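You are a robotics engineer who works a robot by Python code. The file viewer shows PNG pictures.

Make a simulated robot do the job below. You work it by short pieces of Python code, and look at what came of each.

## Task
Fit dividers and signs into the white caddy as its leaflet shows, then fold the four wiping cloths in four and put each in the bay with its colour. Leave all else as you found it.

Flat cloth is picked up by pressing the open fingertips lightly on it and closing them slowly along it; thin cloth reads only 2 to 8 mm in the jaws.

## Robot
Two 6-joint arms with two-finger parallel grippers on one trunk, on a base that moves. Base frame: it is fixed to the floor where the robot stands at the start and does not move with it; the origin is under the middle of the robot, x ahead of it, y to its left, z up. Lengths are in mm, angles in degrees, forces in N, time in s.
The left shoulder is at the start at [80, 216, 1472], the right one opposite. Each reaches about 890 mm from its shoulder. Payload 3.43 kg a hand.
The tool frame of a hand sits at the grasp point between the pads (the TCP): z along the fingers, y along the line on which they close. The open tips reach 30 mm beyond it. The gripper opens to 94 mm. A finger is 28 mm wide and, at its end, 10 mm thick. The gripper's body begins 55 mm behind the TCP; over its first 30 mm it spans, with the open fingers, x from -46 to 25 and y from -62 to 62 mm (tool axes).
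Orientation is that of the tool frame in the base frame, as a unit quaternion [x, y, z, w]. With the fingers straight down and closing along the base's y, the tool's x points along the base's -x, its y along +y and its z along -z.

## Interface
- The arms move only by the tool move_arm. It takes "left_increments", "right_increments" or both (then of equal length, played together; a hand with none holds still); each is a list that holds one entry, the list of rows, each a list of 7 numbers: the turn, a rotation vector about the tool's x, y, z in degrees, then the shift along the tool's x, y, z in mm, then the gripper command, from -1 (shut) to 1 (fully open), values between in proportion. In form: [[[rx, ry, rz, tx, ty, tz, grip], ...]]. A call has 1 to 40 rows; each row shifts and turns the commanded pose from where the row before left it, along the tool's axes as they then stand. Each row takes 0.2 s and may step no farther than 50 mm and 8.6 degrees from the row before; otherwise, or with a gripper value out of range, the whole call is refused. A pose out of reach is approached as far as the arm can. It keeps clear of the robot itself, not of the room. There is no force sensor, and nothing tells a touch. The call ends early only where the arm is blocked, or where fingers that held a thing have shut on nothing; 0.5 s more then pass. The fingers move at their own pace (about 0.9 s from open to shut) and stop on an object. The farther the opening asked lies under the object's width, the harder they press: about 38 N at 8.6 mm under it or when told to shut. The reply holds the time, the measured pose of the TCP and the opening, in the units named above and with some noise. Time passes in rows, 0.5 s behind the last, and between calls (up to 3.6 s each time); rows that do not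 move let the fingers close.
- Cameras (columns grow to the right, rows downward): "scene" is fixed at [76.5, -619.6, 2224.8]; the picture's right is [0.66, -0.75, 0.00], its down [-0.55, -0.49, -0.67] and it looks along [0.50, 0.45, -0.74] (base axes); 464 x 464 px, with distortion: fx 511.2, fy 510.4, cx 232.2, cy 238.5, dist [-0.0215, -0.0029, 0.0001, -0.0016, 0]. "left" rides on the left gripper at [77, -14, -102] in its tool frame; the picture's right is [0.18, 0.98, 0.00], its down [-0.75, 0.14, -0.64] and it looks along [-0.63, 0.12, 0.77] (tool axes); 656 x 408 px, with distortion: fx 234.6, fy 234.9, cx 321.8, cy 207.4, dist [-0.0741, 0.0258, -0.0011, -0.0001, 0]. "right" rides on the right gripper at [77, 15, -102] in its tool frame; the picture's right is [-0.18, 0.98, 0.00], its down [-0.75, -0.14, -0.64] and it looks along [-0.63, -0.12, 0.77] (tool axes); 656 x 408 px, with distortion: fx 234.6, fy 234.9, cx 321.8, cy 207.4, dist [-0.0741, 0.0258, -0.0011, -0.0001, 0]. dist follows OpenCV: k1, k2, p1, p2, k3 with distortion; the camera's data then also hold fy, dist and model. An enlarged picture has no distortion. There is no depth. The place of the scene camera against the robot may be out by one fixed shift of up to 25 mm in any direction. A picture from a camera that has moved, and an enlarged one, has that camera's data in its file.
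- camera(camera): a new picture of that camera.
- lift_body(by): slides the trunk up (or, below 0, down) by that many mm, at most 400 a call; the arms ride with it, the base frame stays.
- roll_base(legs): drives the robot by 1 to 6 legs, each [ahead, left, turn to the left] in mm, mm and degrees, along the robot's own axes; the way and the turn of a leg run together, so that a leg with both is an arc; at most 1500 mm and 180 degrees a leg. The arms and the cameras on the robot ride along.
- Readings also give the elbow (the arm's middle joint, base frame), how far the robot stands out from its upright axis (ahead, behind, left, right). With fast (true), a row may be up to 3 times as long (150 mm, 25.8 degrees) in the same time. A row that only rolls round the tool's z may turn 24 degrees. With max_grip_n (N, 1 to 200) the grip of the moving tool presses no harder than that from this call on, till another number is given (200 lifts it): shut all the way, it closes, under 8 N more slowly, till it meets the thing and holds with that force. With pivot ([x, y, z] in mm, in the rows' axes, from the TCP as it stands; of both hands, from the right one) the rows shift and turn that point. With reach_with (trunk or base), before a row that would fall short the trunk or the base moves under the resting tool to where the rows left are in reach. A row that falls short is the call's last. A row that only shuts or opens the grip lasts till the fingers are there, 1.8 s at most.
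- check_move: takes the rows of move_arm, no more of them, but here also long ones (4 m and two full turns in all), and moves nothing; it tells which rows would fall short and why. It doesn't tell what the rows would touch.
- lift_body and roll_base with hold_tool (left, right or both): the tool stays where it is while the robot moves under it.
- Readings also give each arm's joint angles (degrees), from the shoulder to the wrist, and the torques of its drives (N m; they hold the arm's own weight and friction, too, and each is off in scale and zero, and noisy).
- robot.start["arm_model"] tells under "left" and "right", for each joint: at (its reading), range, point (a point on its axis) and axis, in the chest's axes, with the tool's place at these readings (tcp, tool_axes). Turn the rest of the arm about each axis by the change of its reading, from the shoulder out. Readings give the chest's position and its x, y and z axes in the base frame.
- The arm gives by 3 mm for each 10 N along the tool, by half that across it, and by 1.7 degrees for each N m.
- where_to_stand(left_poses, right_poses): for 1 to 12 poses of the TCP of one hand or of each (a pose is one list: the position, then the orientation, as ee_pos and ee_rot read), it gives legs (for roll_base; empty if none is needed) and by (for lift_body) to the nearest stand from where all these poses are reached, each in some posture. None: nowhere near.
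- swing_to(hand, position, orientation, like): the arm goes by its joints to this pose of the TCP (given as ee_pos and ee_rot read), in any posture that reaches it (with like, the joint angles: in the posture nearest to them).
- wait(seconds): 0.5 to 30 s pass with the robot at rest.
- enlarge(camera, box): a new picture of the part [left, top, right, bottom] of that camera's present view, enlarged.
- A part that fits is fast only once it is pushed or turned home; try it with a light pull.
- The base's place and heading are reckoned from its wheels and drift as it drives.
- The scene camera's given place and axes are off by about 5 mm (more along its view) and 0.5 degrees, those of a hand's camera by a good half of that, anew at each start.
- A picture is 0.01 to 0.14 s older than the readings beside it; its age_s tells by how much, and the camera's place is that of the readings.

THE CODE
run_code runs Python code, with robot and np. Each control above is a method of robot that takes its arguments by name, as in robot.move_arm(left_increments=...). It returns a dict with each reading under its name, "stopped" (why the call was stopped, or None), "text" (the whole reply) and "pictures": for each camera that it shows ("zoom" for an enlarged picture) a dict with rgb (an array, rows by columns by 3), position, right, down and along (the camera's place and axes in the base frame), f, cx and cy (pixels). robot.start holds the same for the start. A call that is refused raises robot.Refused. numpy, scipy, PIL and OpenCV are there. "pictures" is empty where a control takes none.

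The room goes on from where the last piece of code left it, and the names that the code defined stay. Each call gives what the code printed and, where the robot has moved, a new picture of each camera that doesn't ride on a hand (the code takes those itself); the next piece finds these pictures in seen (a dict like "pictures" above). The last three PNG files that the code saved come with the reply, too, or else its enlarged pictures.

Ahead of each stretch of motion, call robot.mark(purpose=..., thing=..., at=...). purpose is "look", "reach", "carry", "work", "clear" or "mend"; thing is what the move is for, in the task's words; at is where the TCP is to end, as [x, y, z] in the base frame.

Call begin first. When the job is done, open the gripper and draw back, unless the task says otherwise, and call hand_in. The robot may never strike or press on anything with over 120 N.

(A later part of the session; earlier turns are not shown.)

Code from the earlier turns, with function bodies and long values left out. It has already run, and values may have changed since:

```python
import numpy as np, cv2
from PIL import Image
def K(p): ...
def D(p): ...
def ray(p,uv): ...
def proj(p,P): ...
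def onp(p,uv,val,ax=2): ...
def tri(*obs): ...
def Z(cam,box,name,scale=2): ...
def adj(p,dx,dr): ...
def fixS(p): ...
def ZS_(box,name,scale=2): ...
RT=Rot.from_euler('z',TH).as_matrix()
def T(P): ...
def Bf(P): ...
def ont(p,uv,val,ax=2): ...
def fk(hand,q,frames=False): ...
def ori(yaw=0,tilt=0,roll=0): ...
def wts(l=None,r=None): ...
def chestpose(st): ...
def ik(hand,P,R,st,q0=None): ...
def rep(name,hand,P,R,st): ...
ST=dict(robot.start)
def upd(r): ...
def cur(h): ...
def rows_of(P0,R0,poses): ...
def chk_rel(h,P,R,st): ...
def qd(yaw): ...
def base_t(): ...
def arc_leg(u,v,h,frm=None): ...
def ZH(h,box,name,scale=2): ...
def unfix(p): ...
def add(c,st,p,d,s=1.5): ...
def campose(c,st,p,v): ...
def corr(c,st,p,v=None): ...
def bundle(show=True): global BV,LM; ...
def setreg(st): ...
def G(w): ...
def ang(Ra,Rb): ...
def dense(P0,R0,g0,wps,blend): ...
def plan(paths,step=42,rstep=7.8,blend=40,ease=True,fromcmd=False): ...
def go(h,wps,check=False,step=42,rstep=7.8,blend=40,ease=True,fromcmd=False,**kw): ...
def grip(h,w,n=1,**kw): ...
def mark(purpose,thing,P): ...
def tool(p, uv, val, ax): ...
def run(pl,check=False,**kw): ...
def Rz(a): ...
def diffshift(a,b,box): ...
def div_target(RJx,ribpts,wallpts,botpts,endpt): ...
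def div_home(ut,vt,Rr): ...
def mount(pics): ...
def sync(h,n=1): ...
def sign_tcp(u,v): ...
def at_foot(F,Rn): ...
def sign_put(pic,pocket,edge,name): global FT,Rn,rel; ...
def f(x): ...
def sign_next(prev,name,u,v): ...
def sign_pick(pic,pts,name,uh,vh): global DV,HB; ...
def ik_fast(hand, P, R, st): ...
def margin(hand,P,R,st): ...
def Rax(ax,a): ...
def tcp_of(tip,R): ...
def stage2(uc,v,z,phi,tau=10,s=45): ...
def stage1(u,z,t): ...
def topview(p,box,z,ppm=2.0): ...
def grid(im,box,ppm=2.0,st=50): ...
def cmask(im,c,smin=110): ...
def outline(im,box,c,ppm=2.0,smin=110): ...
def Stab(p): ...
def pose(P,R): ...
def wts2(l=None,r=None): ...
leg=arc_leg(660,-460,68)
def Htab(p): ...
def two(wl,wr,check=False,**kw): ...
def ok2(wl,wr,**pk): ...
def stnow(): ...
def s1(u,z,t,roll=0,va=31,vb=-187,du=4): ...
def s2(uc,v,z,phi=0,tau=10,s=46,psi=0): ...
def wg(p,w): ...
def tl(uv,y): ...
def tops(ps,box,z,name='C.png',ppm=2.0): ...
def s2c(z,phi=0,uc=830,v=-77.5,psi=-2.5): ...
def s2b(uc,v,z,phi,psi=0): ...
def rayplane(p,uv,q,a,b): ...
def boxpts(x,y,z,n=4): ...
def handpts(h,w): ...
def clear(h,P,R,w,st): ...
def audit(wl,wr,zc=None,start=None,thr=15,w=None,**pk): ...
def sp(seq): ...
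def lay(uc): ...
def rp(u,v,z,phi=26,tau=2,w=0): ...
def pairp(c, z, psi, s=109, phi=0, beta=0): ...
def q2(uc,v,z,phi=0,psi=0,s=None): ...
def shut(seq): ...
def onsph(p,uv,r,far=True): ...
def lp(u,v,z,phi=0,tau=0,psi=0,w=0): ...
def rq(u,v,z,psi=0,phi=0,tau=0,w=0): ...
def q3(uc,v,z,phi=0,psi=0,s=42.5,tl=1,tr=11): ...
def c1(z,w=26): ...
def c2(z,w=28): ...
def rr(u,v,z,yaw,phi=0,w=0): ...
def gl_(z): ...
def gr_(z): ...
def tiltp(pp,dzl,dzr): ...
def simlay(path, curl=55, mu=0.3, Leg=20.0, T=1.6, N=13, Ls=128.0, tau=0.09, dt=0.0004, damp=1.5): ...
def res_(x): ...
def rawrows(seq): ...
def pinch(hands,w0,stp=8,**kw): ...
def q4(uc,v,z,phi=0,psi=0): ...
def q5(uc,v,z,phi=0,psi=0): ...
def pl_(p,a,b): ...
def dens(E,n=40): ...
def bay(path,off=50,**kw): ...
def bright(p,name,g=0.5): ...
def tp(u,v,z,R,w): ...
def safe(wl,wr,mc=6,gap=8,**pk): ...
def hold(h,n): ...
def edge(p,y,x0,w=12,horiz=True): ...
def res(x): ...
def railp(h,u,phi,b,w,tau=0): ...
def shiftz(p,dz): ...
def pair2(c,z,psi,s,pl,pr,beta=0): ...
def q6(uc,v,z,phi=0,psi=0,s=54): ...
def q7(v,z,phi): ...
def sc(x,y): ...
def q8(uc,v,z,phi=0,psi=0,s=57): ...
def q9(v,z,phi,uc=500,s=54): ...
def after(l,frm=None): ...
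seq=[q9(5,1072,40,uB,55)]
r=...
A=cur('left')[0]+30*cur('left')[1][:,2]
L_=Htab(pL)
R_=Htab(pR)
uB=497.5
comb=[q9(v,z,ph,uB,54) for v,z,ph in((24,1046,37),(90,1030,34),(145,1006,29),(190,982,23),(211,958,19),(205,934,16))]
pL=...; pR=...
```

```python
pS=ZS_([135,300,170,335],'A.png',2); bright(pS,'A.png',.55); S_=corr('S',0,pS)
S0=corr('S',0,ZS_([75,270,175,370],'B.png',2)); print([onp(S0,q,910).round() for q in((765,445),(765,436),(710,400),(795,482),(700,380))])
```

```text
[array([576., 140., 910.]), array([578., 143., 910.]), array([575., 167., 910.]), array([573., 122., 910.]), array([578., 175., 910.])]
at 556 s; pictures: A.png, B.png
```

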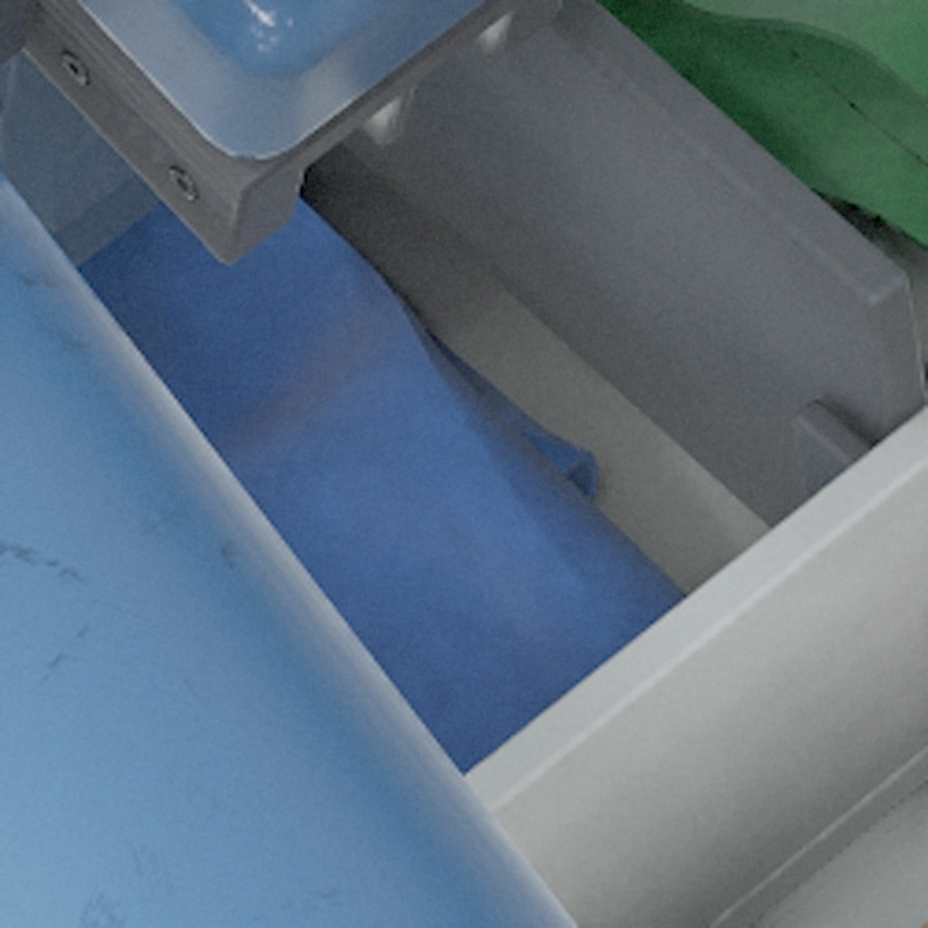

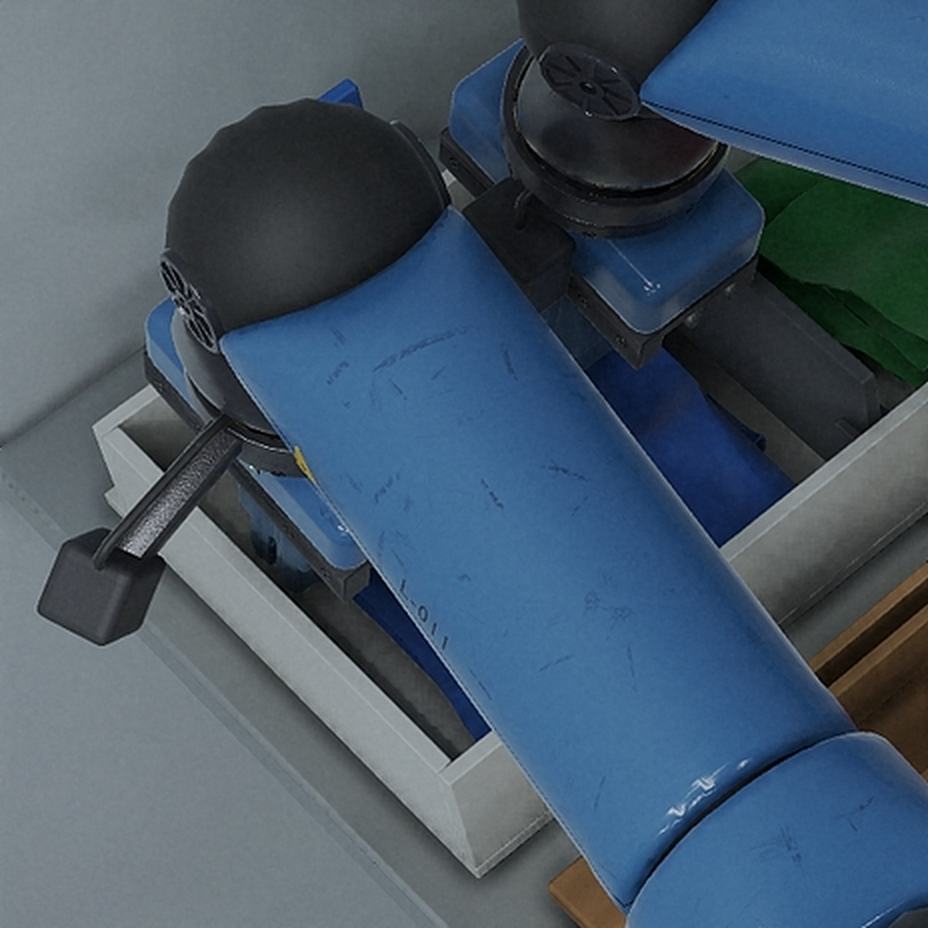

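```python
SKIP=('floor','table')
for v,z,ph in((226,925,19),(224,926,18),(222,926,18)):
    seq=[q9(v,z,ph,496,52.5)]
    if safe(*shut(seq),mc=6,step=14):
        two(*shut(seq),step=14); break
pL=ZH('left',[100,80,440,300],None,1.6); bright(pL,'B.png',.7); pS=ZS_([120,290,170,340],'A.png',2); bright(pS,'A.png',.55)
```

```text
joint margin 4 hand gap 20 {('left', 'endL'): (9, 0.0), ('right', 'div1'): (8, 1.0), ('left', 'floor'): (15, 1.0), ('right', 'floor'): (15, 1.0)}
3 every row is in reach
t=556.8 left n=3 at [443.43 216.8  952.79] err [-0.07  0.57 -0.57] rot [-0.11 -0.28 -0.17] w 2.2 chest 1424.3
t=556.8 right n=3 at [550.64 215.74 954.09] err [ 0.04 -0.2  -0.13] rot [-0.22  0.04 -0.31] w 2.2 chest 1424.3
at 557 s; pictures: scene, B.png, A.png
```

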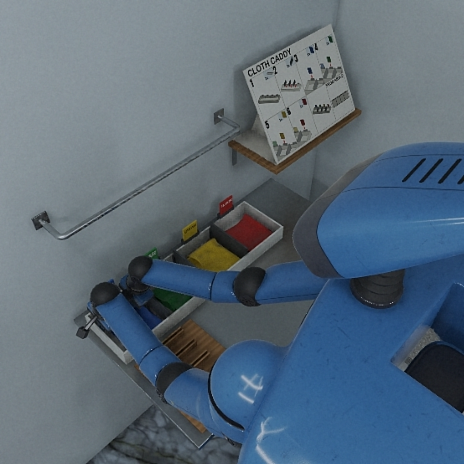

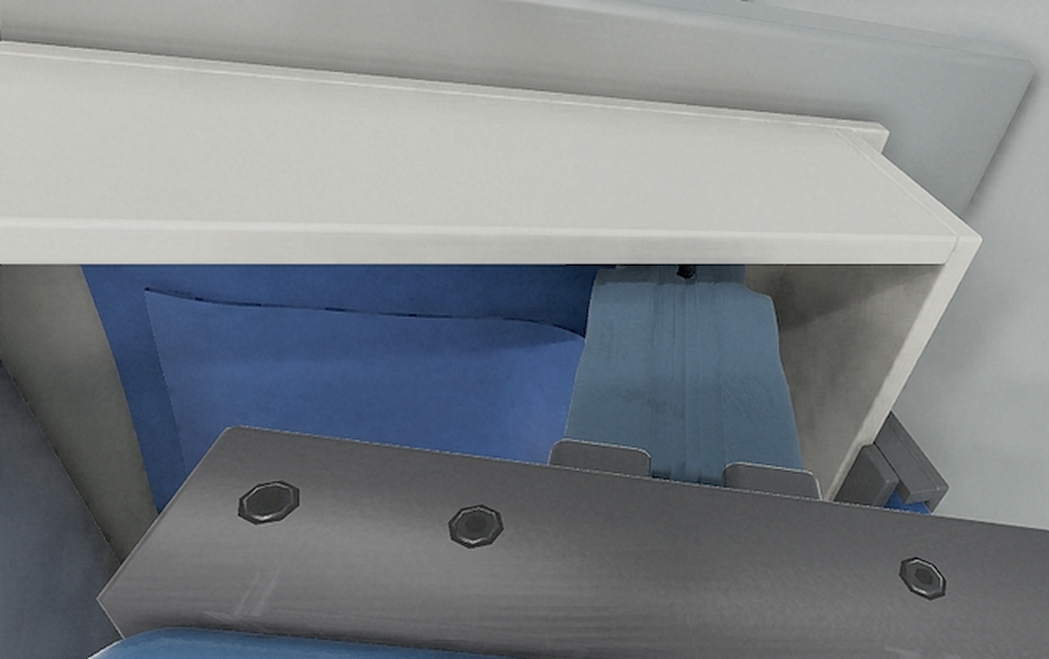

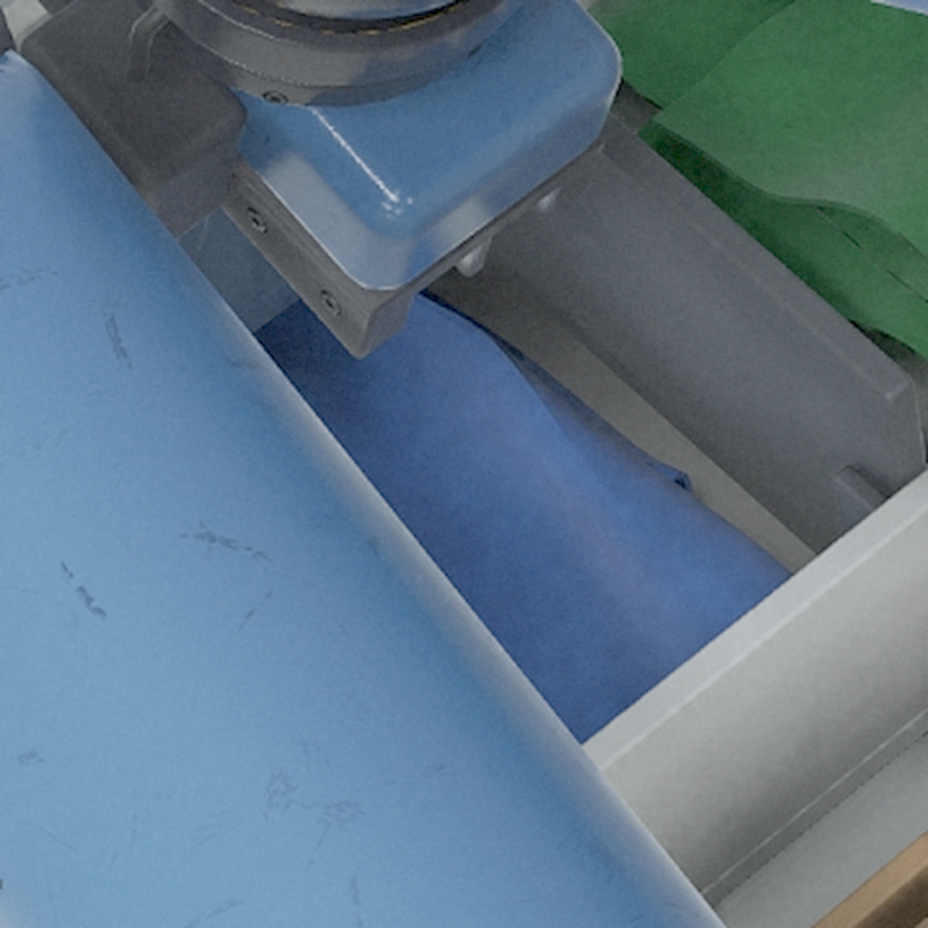

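```python
L_=Htab(pL); S_=corr('S',0,pS); print([onp(L_,q,910).round() for q in((82,266),(146,289),(158,515))],onp(S_,(688,485),910).round())
seq=[q9(224,955,20,496,53),q9(200,1000,25,497,54),q9(155,1060,30,499,55)]
wl,wr=sp([(wg(a,26),wg(b,26)) for a,b in seq])
if safe(wl,wr,step=32):
    mark('clear','blue cloth',wl[-1][0])
    grip(['left','right'],26)
    two(wl,wr,step=32)
    pL=ZH('left',[170,50,460,250],None,1.6); pR=ZH('right',[200,50,490,250],None,1.6); bright(pL,'B.png',.7); bright(pR,'C.png',.6)
    tops([pL,pR],(410,80,600,275),914,'A.png',3.5)
```

```text
[array([450., 113., 910.]), array([455., 121., 910.]), array([523., 106., 910.])] [580. 160. 910.]
joint margin 4 hand gap 20 {('left', 'endL'): (9, 0.0), ('left', 'floor'): (14, 0.0), ('right', 'floor'): (15, 0.0), ('right', 'div1'): (8, 0.0)}
6 every row is in reach
t=557.8 left w 26.3 [443.5 217.1 953.3] None
t=557.8 right w 26.3 [550.7 216.1 953.9] None
t=559.5 left n=6 at [ 444.32  139.04 1085.39] err [ 0.32 -0.96 -0.59] rot [0.01 0.24 0.35] w 26.3 chest 1424.3
t=559.5 right n=6 at [ 556.4   138.63 1086.29] err [ 0.3  -0.92 -0.47] rot [0.17 0.12 0.07] w 26.3 chest 1424.3
at 559 s; pictures: scene, B.png, C.png, A.png
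```

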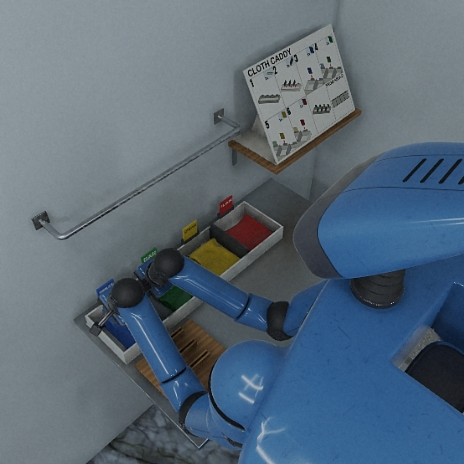

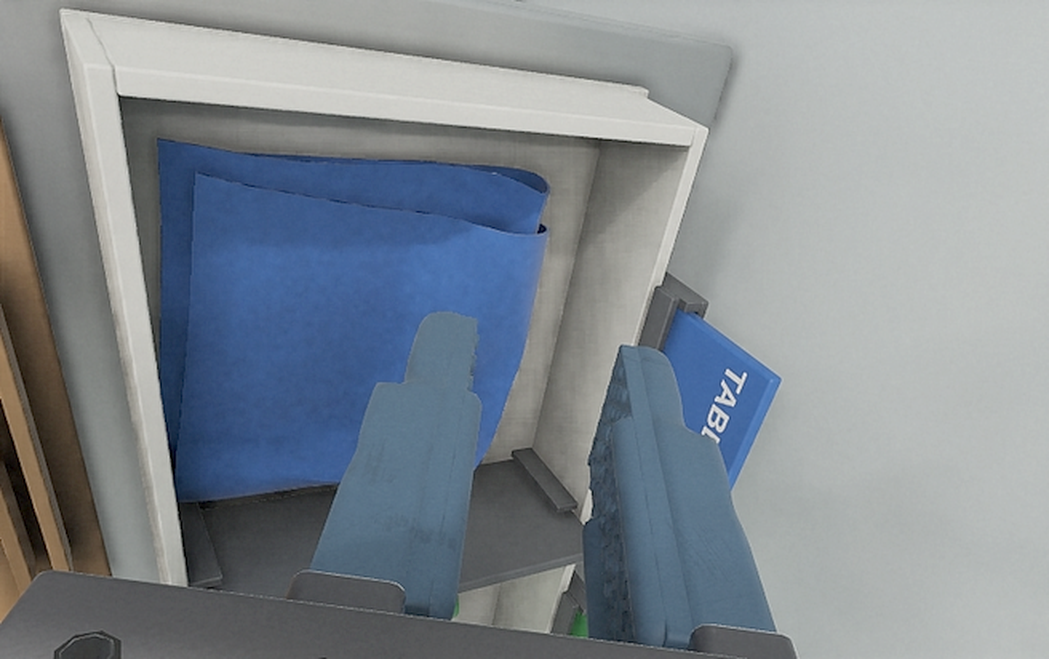

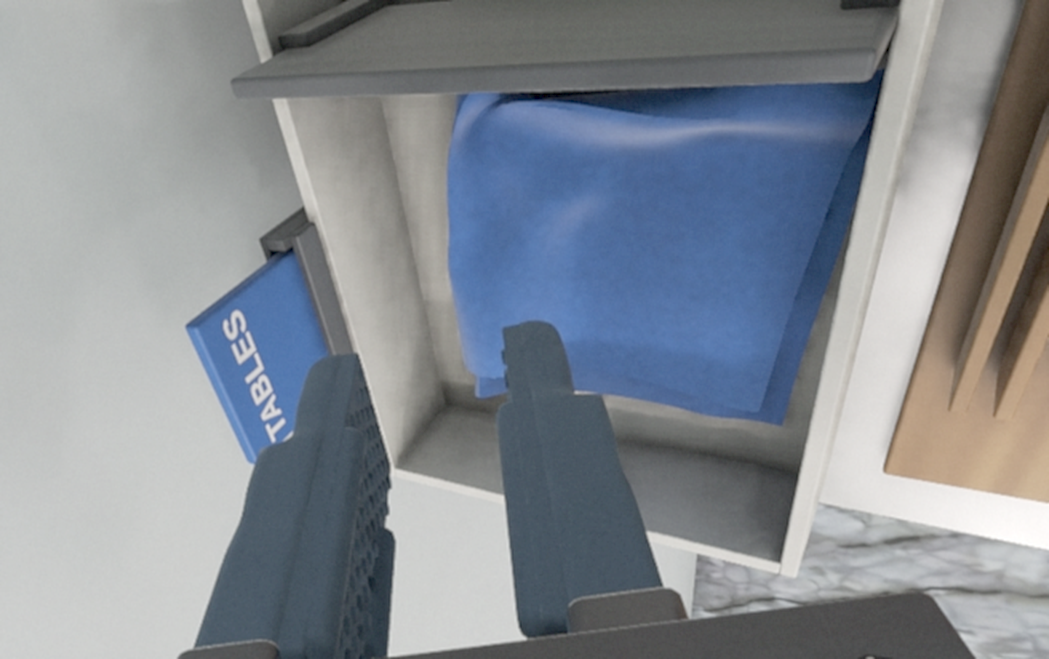

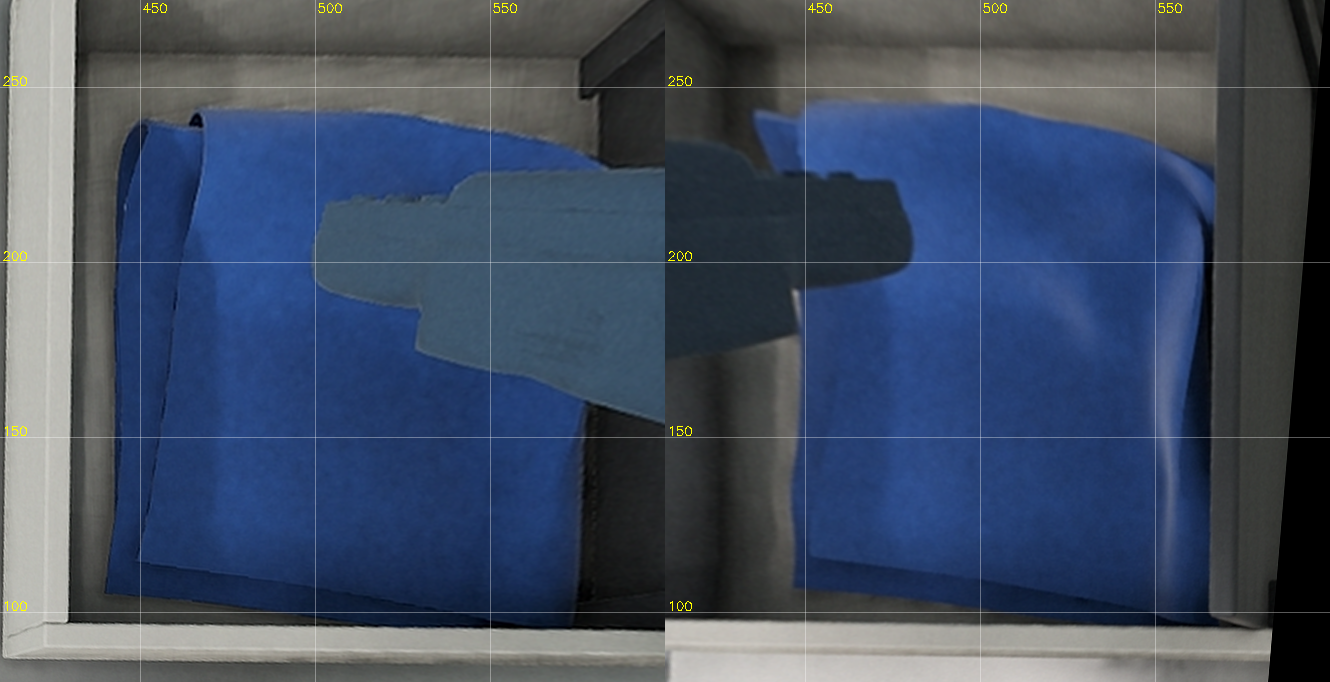

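```python
p1=ZH('left',[200,80,340,135],None,2); bright(p1,'A.png',.5)
p2=ZH('left',[200,180,300,225],None,2); bright(p2,'B.png',.5)
p3=ZH('right',[320,150,430,195],None,2); bright(p3,'C.png',.6)
```

```text
at 559 s; pictures: A.png, B.png, C.png
```

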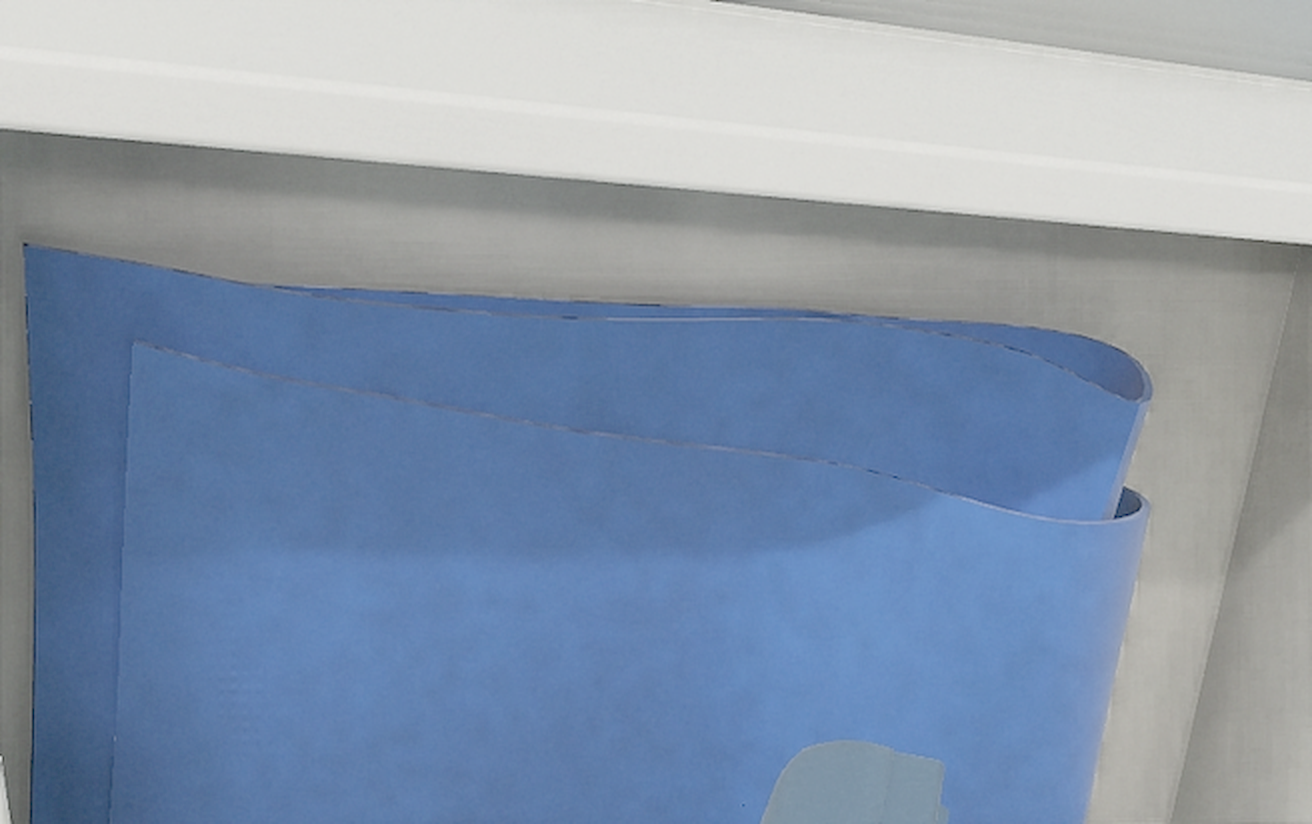

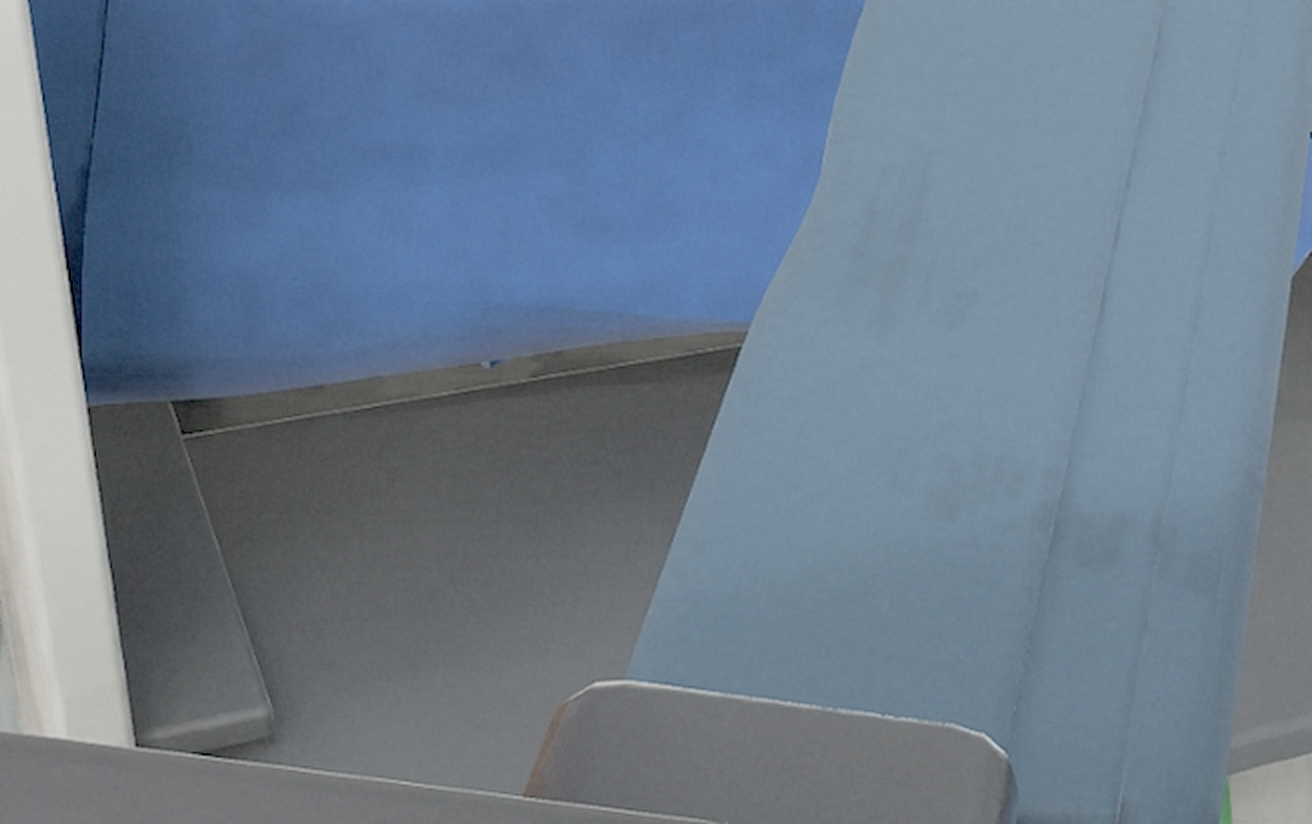

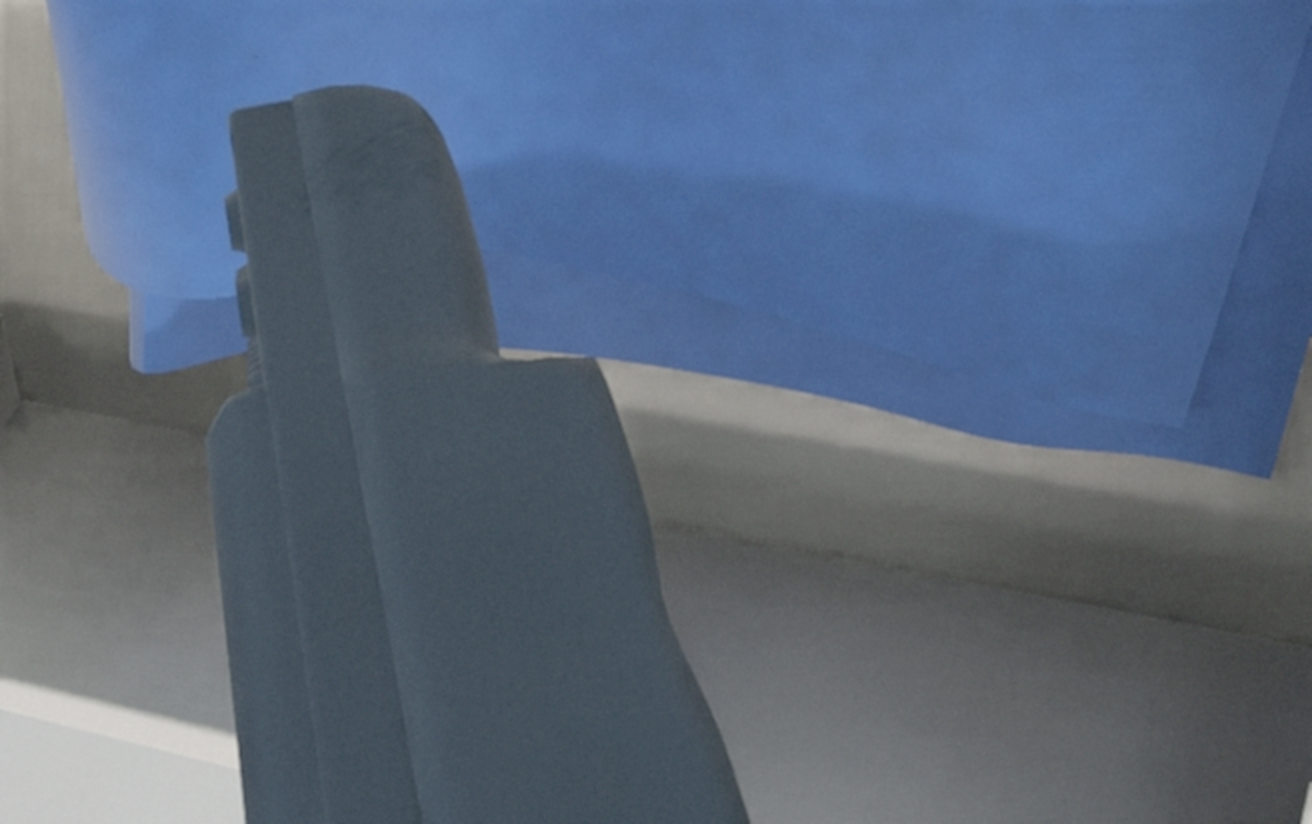

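```python
P1=Htab(p1); P2=Htab(p2); P3=Htab(p3)
print([onp(P1,q,908).round() for q in((24,244),(134,343),(275,287))], onp(P2,(492,365),909).round(), onp(P2,(90,400),915).round())
print('fold',tri((P1,(1148,402)),(P3,(135,370))),tri((P1,(1140,515)),(P3,(110,280))))
L_=Htab(pL); R_=Htab(pR); print('corner',tri((P1,(24,244)),(P3,(1272,477))),tri((P1,(134,343)),(P3,(1185,426))))
```

```text
[array([442., 106., 908.]), array([451., 116., 908.]), array([445., 131., 908.])] [581. 135. 909.] [572.  96. 915.]
fold (array([447.8, 232.1, 928.6]), [0.5, 0.5]) (array([461.6, 232.7, 930.1]), [0.2, 0.2])
corner (array([441.9, 106.9, 907.7]), [0.5, 0.5]) (array([450. , 115.6, 911.9]), [0.3, 0.3])
at 559 s; pictures: none, as the robot has not moved
```

```python
SKIP=()
Ri=ori(0,20)
wl=[lp(452,158,1052,27,3,18,50),tp(480,165,1025,ori(-35,22),75),tp(501,178,985,Ri,88)]
wr=[rq(650,158,1060,-20,27,4,45),tp(770,168,1045,ori(35,22),70),tp(842,185,1020,Ri,84)]
if safe(wl,wr):
    mark('reach','blue cloth',tp(501,192,917.5,Ri,88)[0])
    two(wl,wr)
    pL=ZH('left',[150,40,510,270],None,1.8); pR=ZH('right',[150,40,510,270],None,1.8); bright(pL,'B.png',.6); bright(pR,'C.png',.7)
    pS=ZS_([175,220,255,300],'A.png',2); bright(pS,'A.png',.7)
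```

```text
joint margin 12 hand gap 24 {}
14 every row is in reach
t=562.8 left n=14 at [ 501.78  168.   1013.09] err [ 0.78  0.26 -0.1 ] rot [-0.03 -0.18 -0.15] w 86.2 chest 1424.3
t=562.8 right n=14 at [ 842.03  175.9  1048.89] err [0.03 1.16 0.7 ] rot [0.12 0.11 0.07] w 82.5 chest 1424.3
at 563 s; pictures: scene, B.png, C.png, A.png
```

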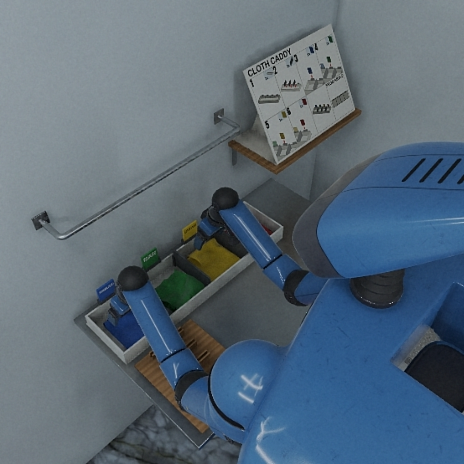

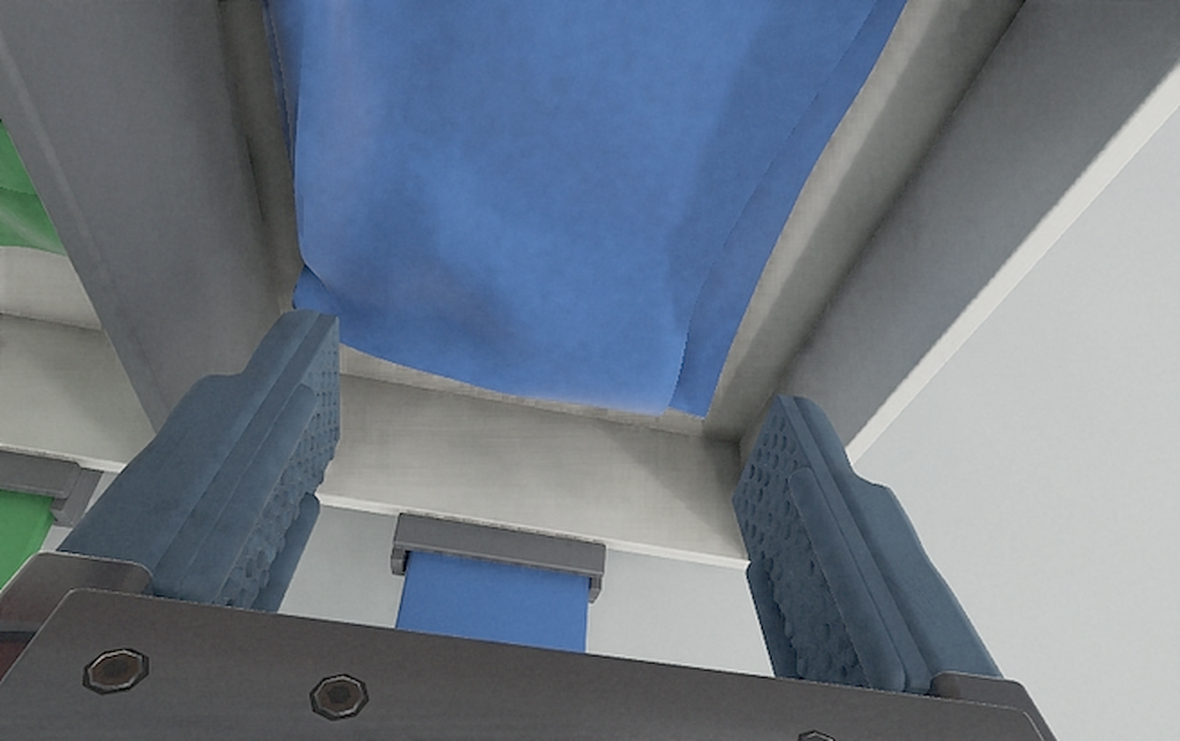

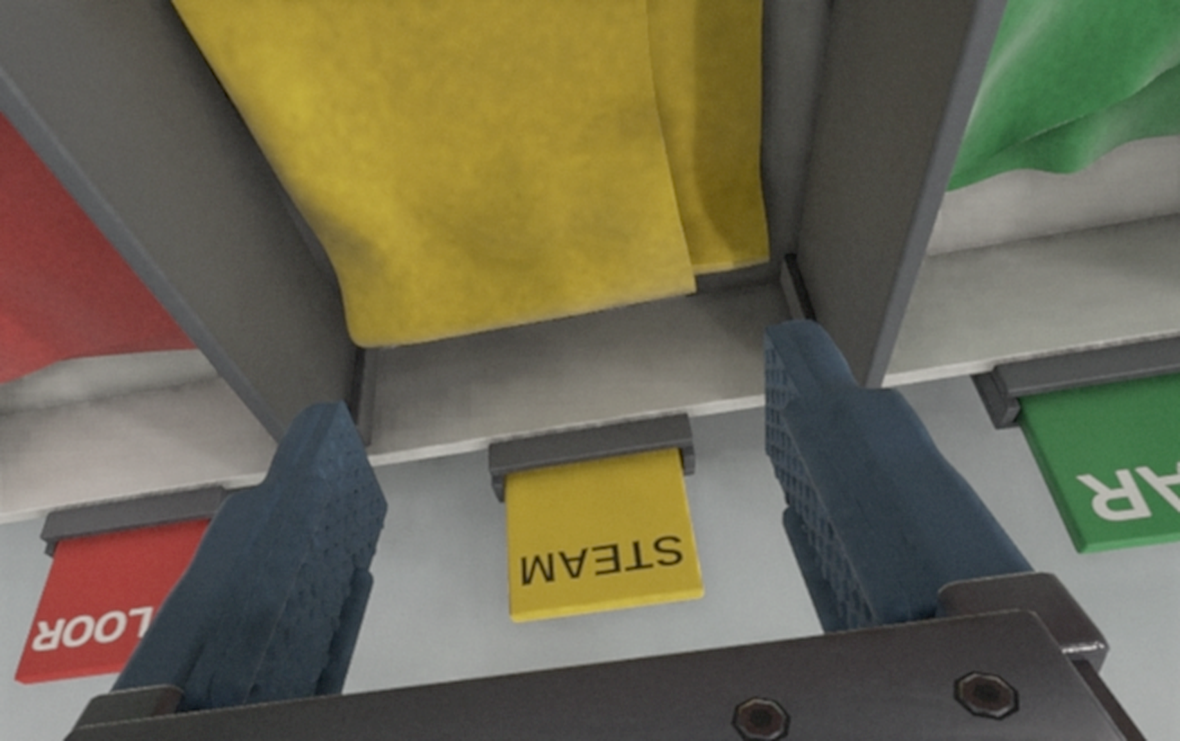

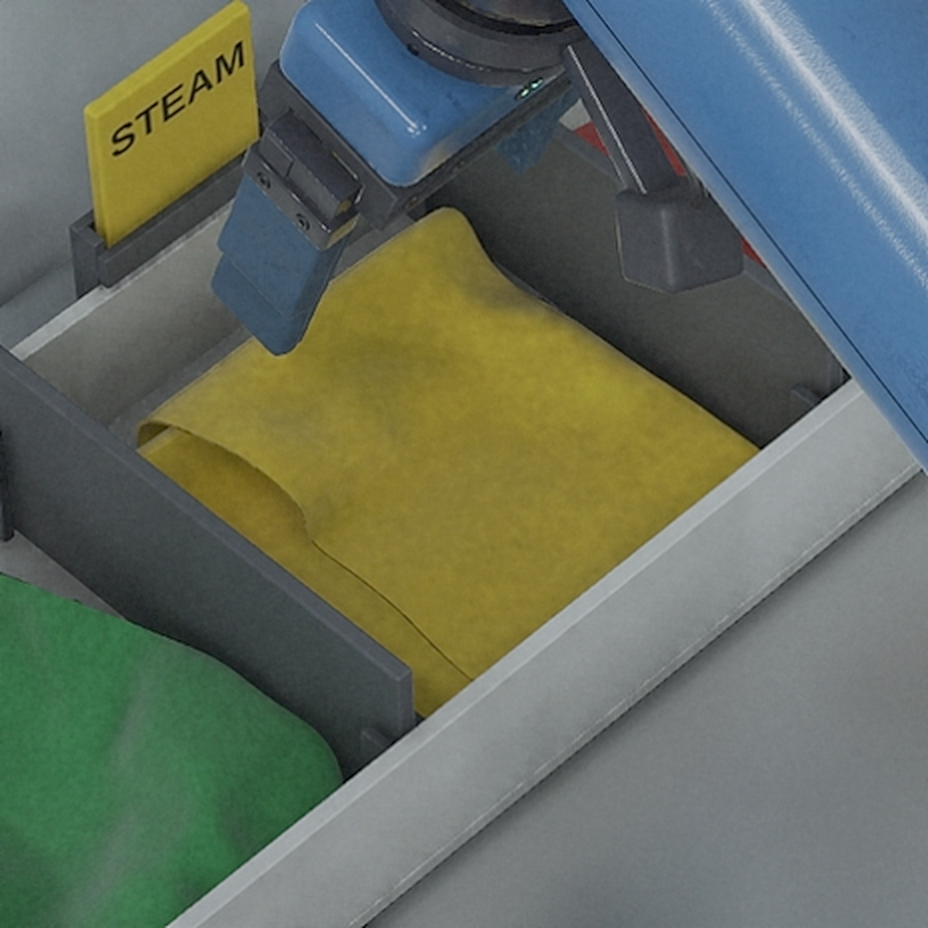

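```python
S_=corr('S',0,pS); L_=Htab(pL); R_=Htab(pR)
print('yellow fold',tri((R_,(695,292)),(S_,(138,432))),tri((R_,(365,346)),(S_,(455,209))))
print('sign3',tri((R_,(703,597)),(S_,(88,103))),tri((R_,(512,620)),(S_,(243,2))))
print('inner edge',[onp(R_,q,909).round() for q in((762,20),(760,170),(769,258))],'outer',[onp(R_,q,911).round() for q in((648,20),(662,120))])
print('blue inner edge',[onp(L_,q,909).round() for q in((905,2),(808,180),(745,300))],'outer',[onp(L_,q,911).round() for q in((868,15),(740,220),(700,295))],'spine',[onp(L_,q,920).round() for q in((295,130),(302,260))])
```

```text
yellow fold (array([797. , 274.1, 901.2]), [6.8, 6.8]) (array([959.1, 322.9, 837.9]), [4.4, 4.4])
sign3 (array([ 812.4,  306.5, 1010. ]), [2.5, 2.5]) (array([ 880.5,  316.4, 1000.9]), [2.4, 2.4])
inner edge [array([778., 172., 909.]), array([776., 215., 909.]), array([771., 249., 909.])] outer [array([808., 165., 911.]), array([806., 192., 911.])]
blue inner edge [array([445., 120., 909.]), array([446., 159., 909.]), array([447., 198., 909.])] outer [array([452., 122., 911.]), array([459., 172., 911.]), array([461., 198., 911.])] spine [array([570., 167., 920.]), array([574., 204., 920.])]
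at 563 s; pictures: none, as the robot has not moved
```

```python
print([onp(R_,q,1024).round(1) for q in((703,597),(512,620))],[onp(R_,q,960).round(1) for q in((420,458),(730,408),(890,385))])
print([onp(L_,q,960).round(1) for q in((330,497),(748,563),(850,460))])
SKIP=('floor','table')
wl=[tp(501,188,935,Ri,88),tp(501,194,917.5,Ri,88),tp(501,214,917,Ri,88),tp(501,234,917,Ri,88)]
wr=[tp(842,196,940,Ri,84),tp(842,203,917.5,Ri,84),tp(842,221,917,Ri,84),tp(842,238,917,Ri,84)]
if safe(wl,wr,step=22,blend=6):
    mark('work','blue and yellow cloths',wl[-1][0])
    two(wl,wr,step=22,blend=6)
    pL=ZH('left',[130,0,530,250],None,1.8); pR=ZH('right',[130,0,530,250],None,1.8); bright(pL,'B.png',.6); bright(pR,'C.png',.7)
```

```text
[array([ 813.1,  271.6, 1024. ]), array([ 871.9,  269.6, 1024. ])] [array([901.7, 263.6, 960. ]), array([793.5, 264.1, 960. ]), array([741.3, 265.7, 960. ])]
[array([562.9, 260.8, 960. ]), array([423. , 263.4, 960. ]), array([419.2, 202.1, 960. ])]
joint margin 17 hand gap 220 {('left', 'floor'): (6, 2.5), ('right', 'floor'): (6, 2.5), ('left', 'table'): (12, 2.5), ('right', 'table'): (12, 2.5), ('right', 'back'): (11, 4.0), ('left', 'back'): (15, 4.0)}
8 every row is in reach
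t=564.9 left n=8 at [500.5  222.61 946.59] err [-0.5  -1.13  1.4 ] rot [ 0.37  0.11 -0.34] w 86.2 chest 1424.3
t=564.9 right n=8 at [842.24 225.28 944.89] err [ 0.24 -2.46 -0.3 ] rot [-0.54 -0.2  -0.14] w 82.5 chest 1424.3
at 565 s; pictures: scene, B.png, C.png
```

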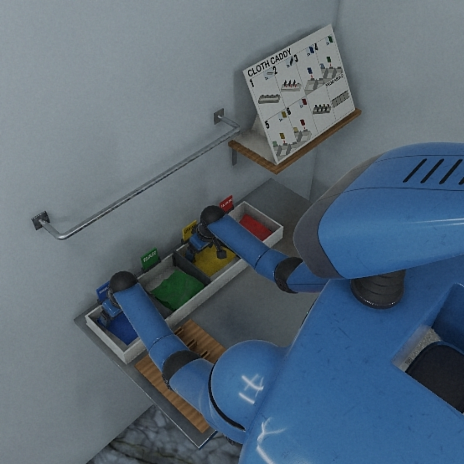

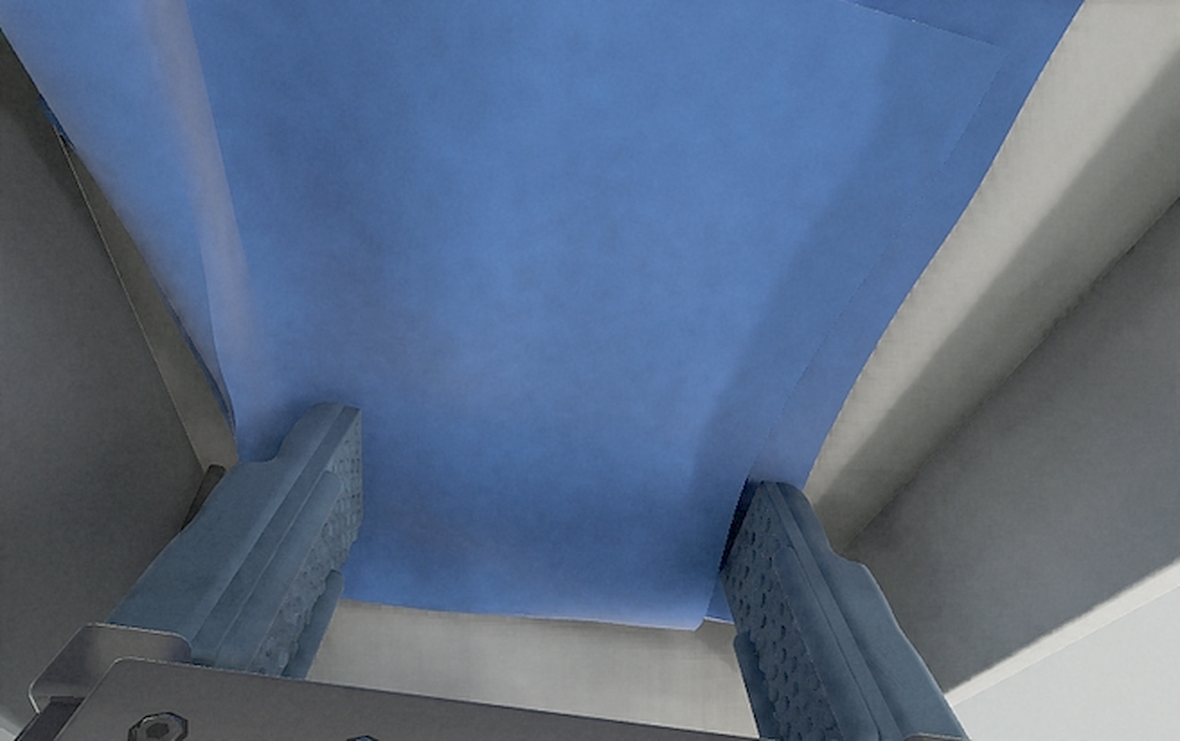

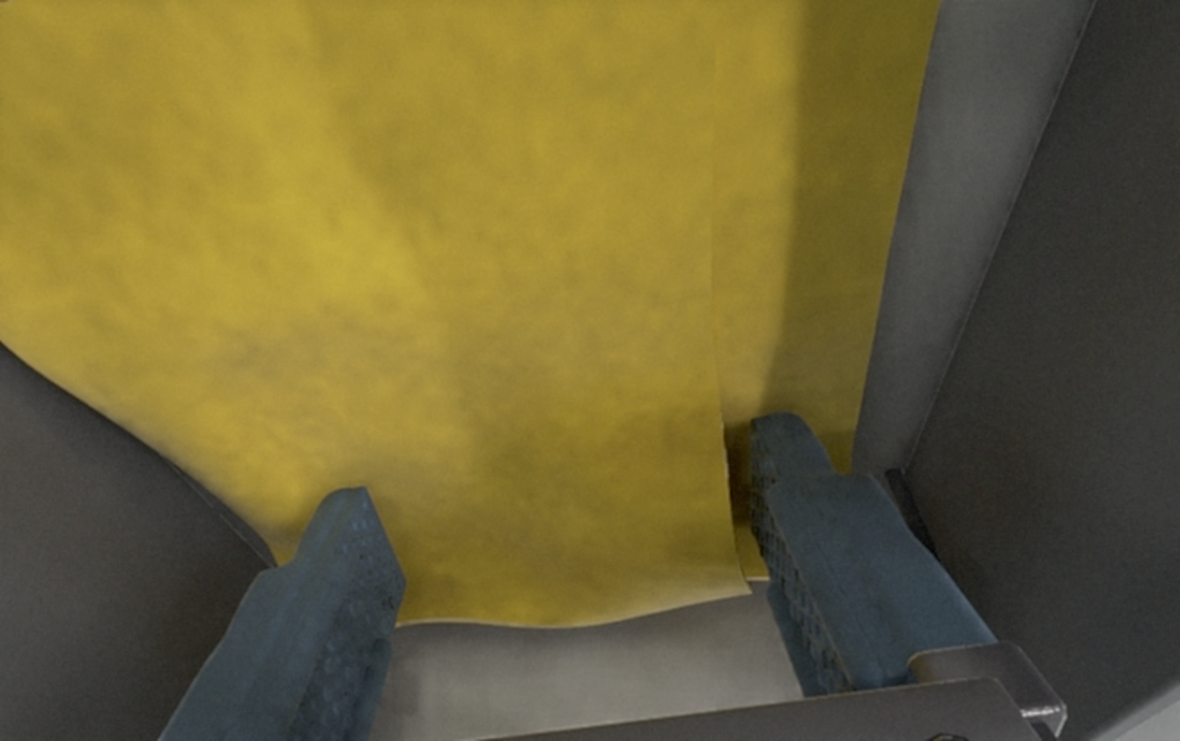

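```python
L_=Htab(pL); print(onp(L_,(1000,45),911).round(),onp(L_,(45,100),909).round())
wl=[tp(501,228,950,Ri,88),tp(501,190,1010,ori(0,22),88),tp(501,150,1060,ori(0,26),88)]
wr=[tp(842,231,950,Ri,84),tp(842,192,1010,ori(0,22),84),tp(842,150,1060,ori(0,26),84)]
if safe(wl,wr,step=34):
    mark('clear','blue and yellow cloths',wl[-1][0])
    two(wl,wr,step=34)
    pL=ZH('left',[170,40,470,230],None,1.8); pR=ZH('right',[190,40,490,230],None,1.8); bright(pL,'B.png',.6); bright(pR,'C.png',.7)
    ims=[topview(Htab(pL),(410,80,600,275),912,3.4),topview(Htab(pR),(745,80,935,275),912,3.4)]
    Image.fromarray(np.hstack([grid(ims[0],(410,80,600,275),3.4),grid(ims[1],(745,80,935,275),3.4)])).save('A.png')
```

```text
[461. 141. 911.] [586. 172. 909.]
joint margin 14 hand gap 221 {('left', 'table'): (13, 0.0), ('left', 'floor'): (7, 0.0), ('right', 'table'): (12, 0.0), ('right', 'back'): (13, 0.0), ('right', 'floor'): (6, 0.0)}
7 every row is in reach
t=566.8 left n=7 at [ 501.03  138.42 1085.99] err [ 0.03  1.57 -0.97] rot [-0.25  0.15  0.55] w 86.2 chest 1424.3
t=566.8 right n=7 at [ 841.91  138.34 1086.39] err [-0.09  1.49 -0.57] rot [ 0.25 -0.1   0.24] w 82.5 chest 1424.3
at 567 s; pictures: scene, B.png, C.png, A.png
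```

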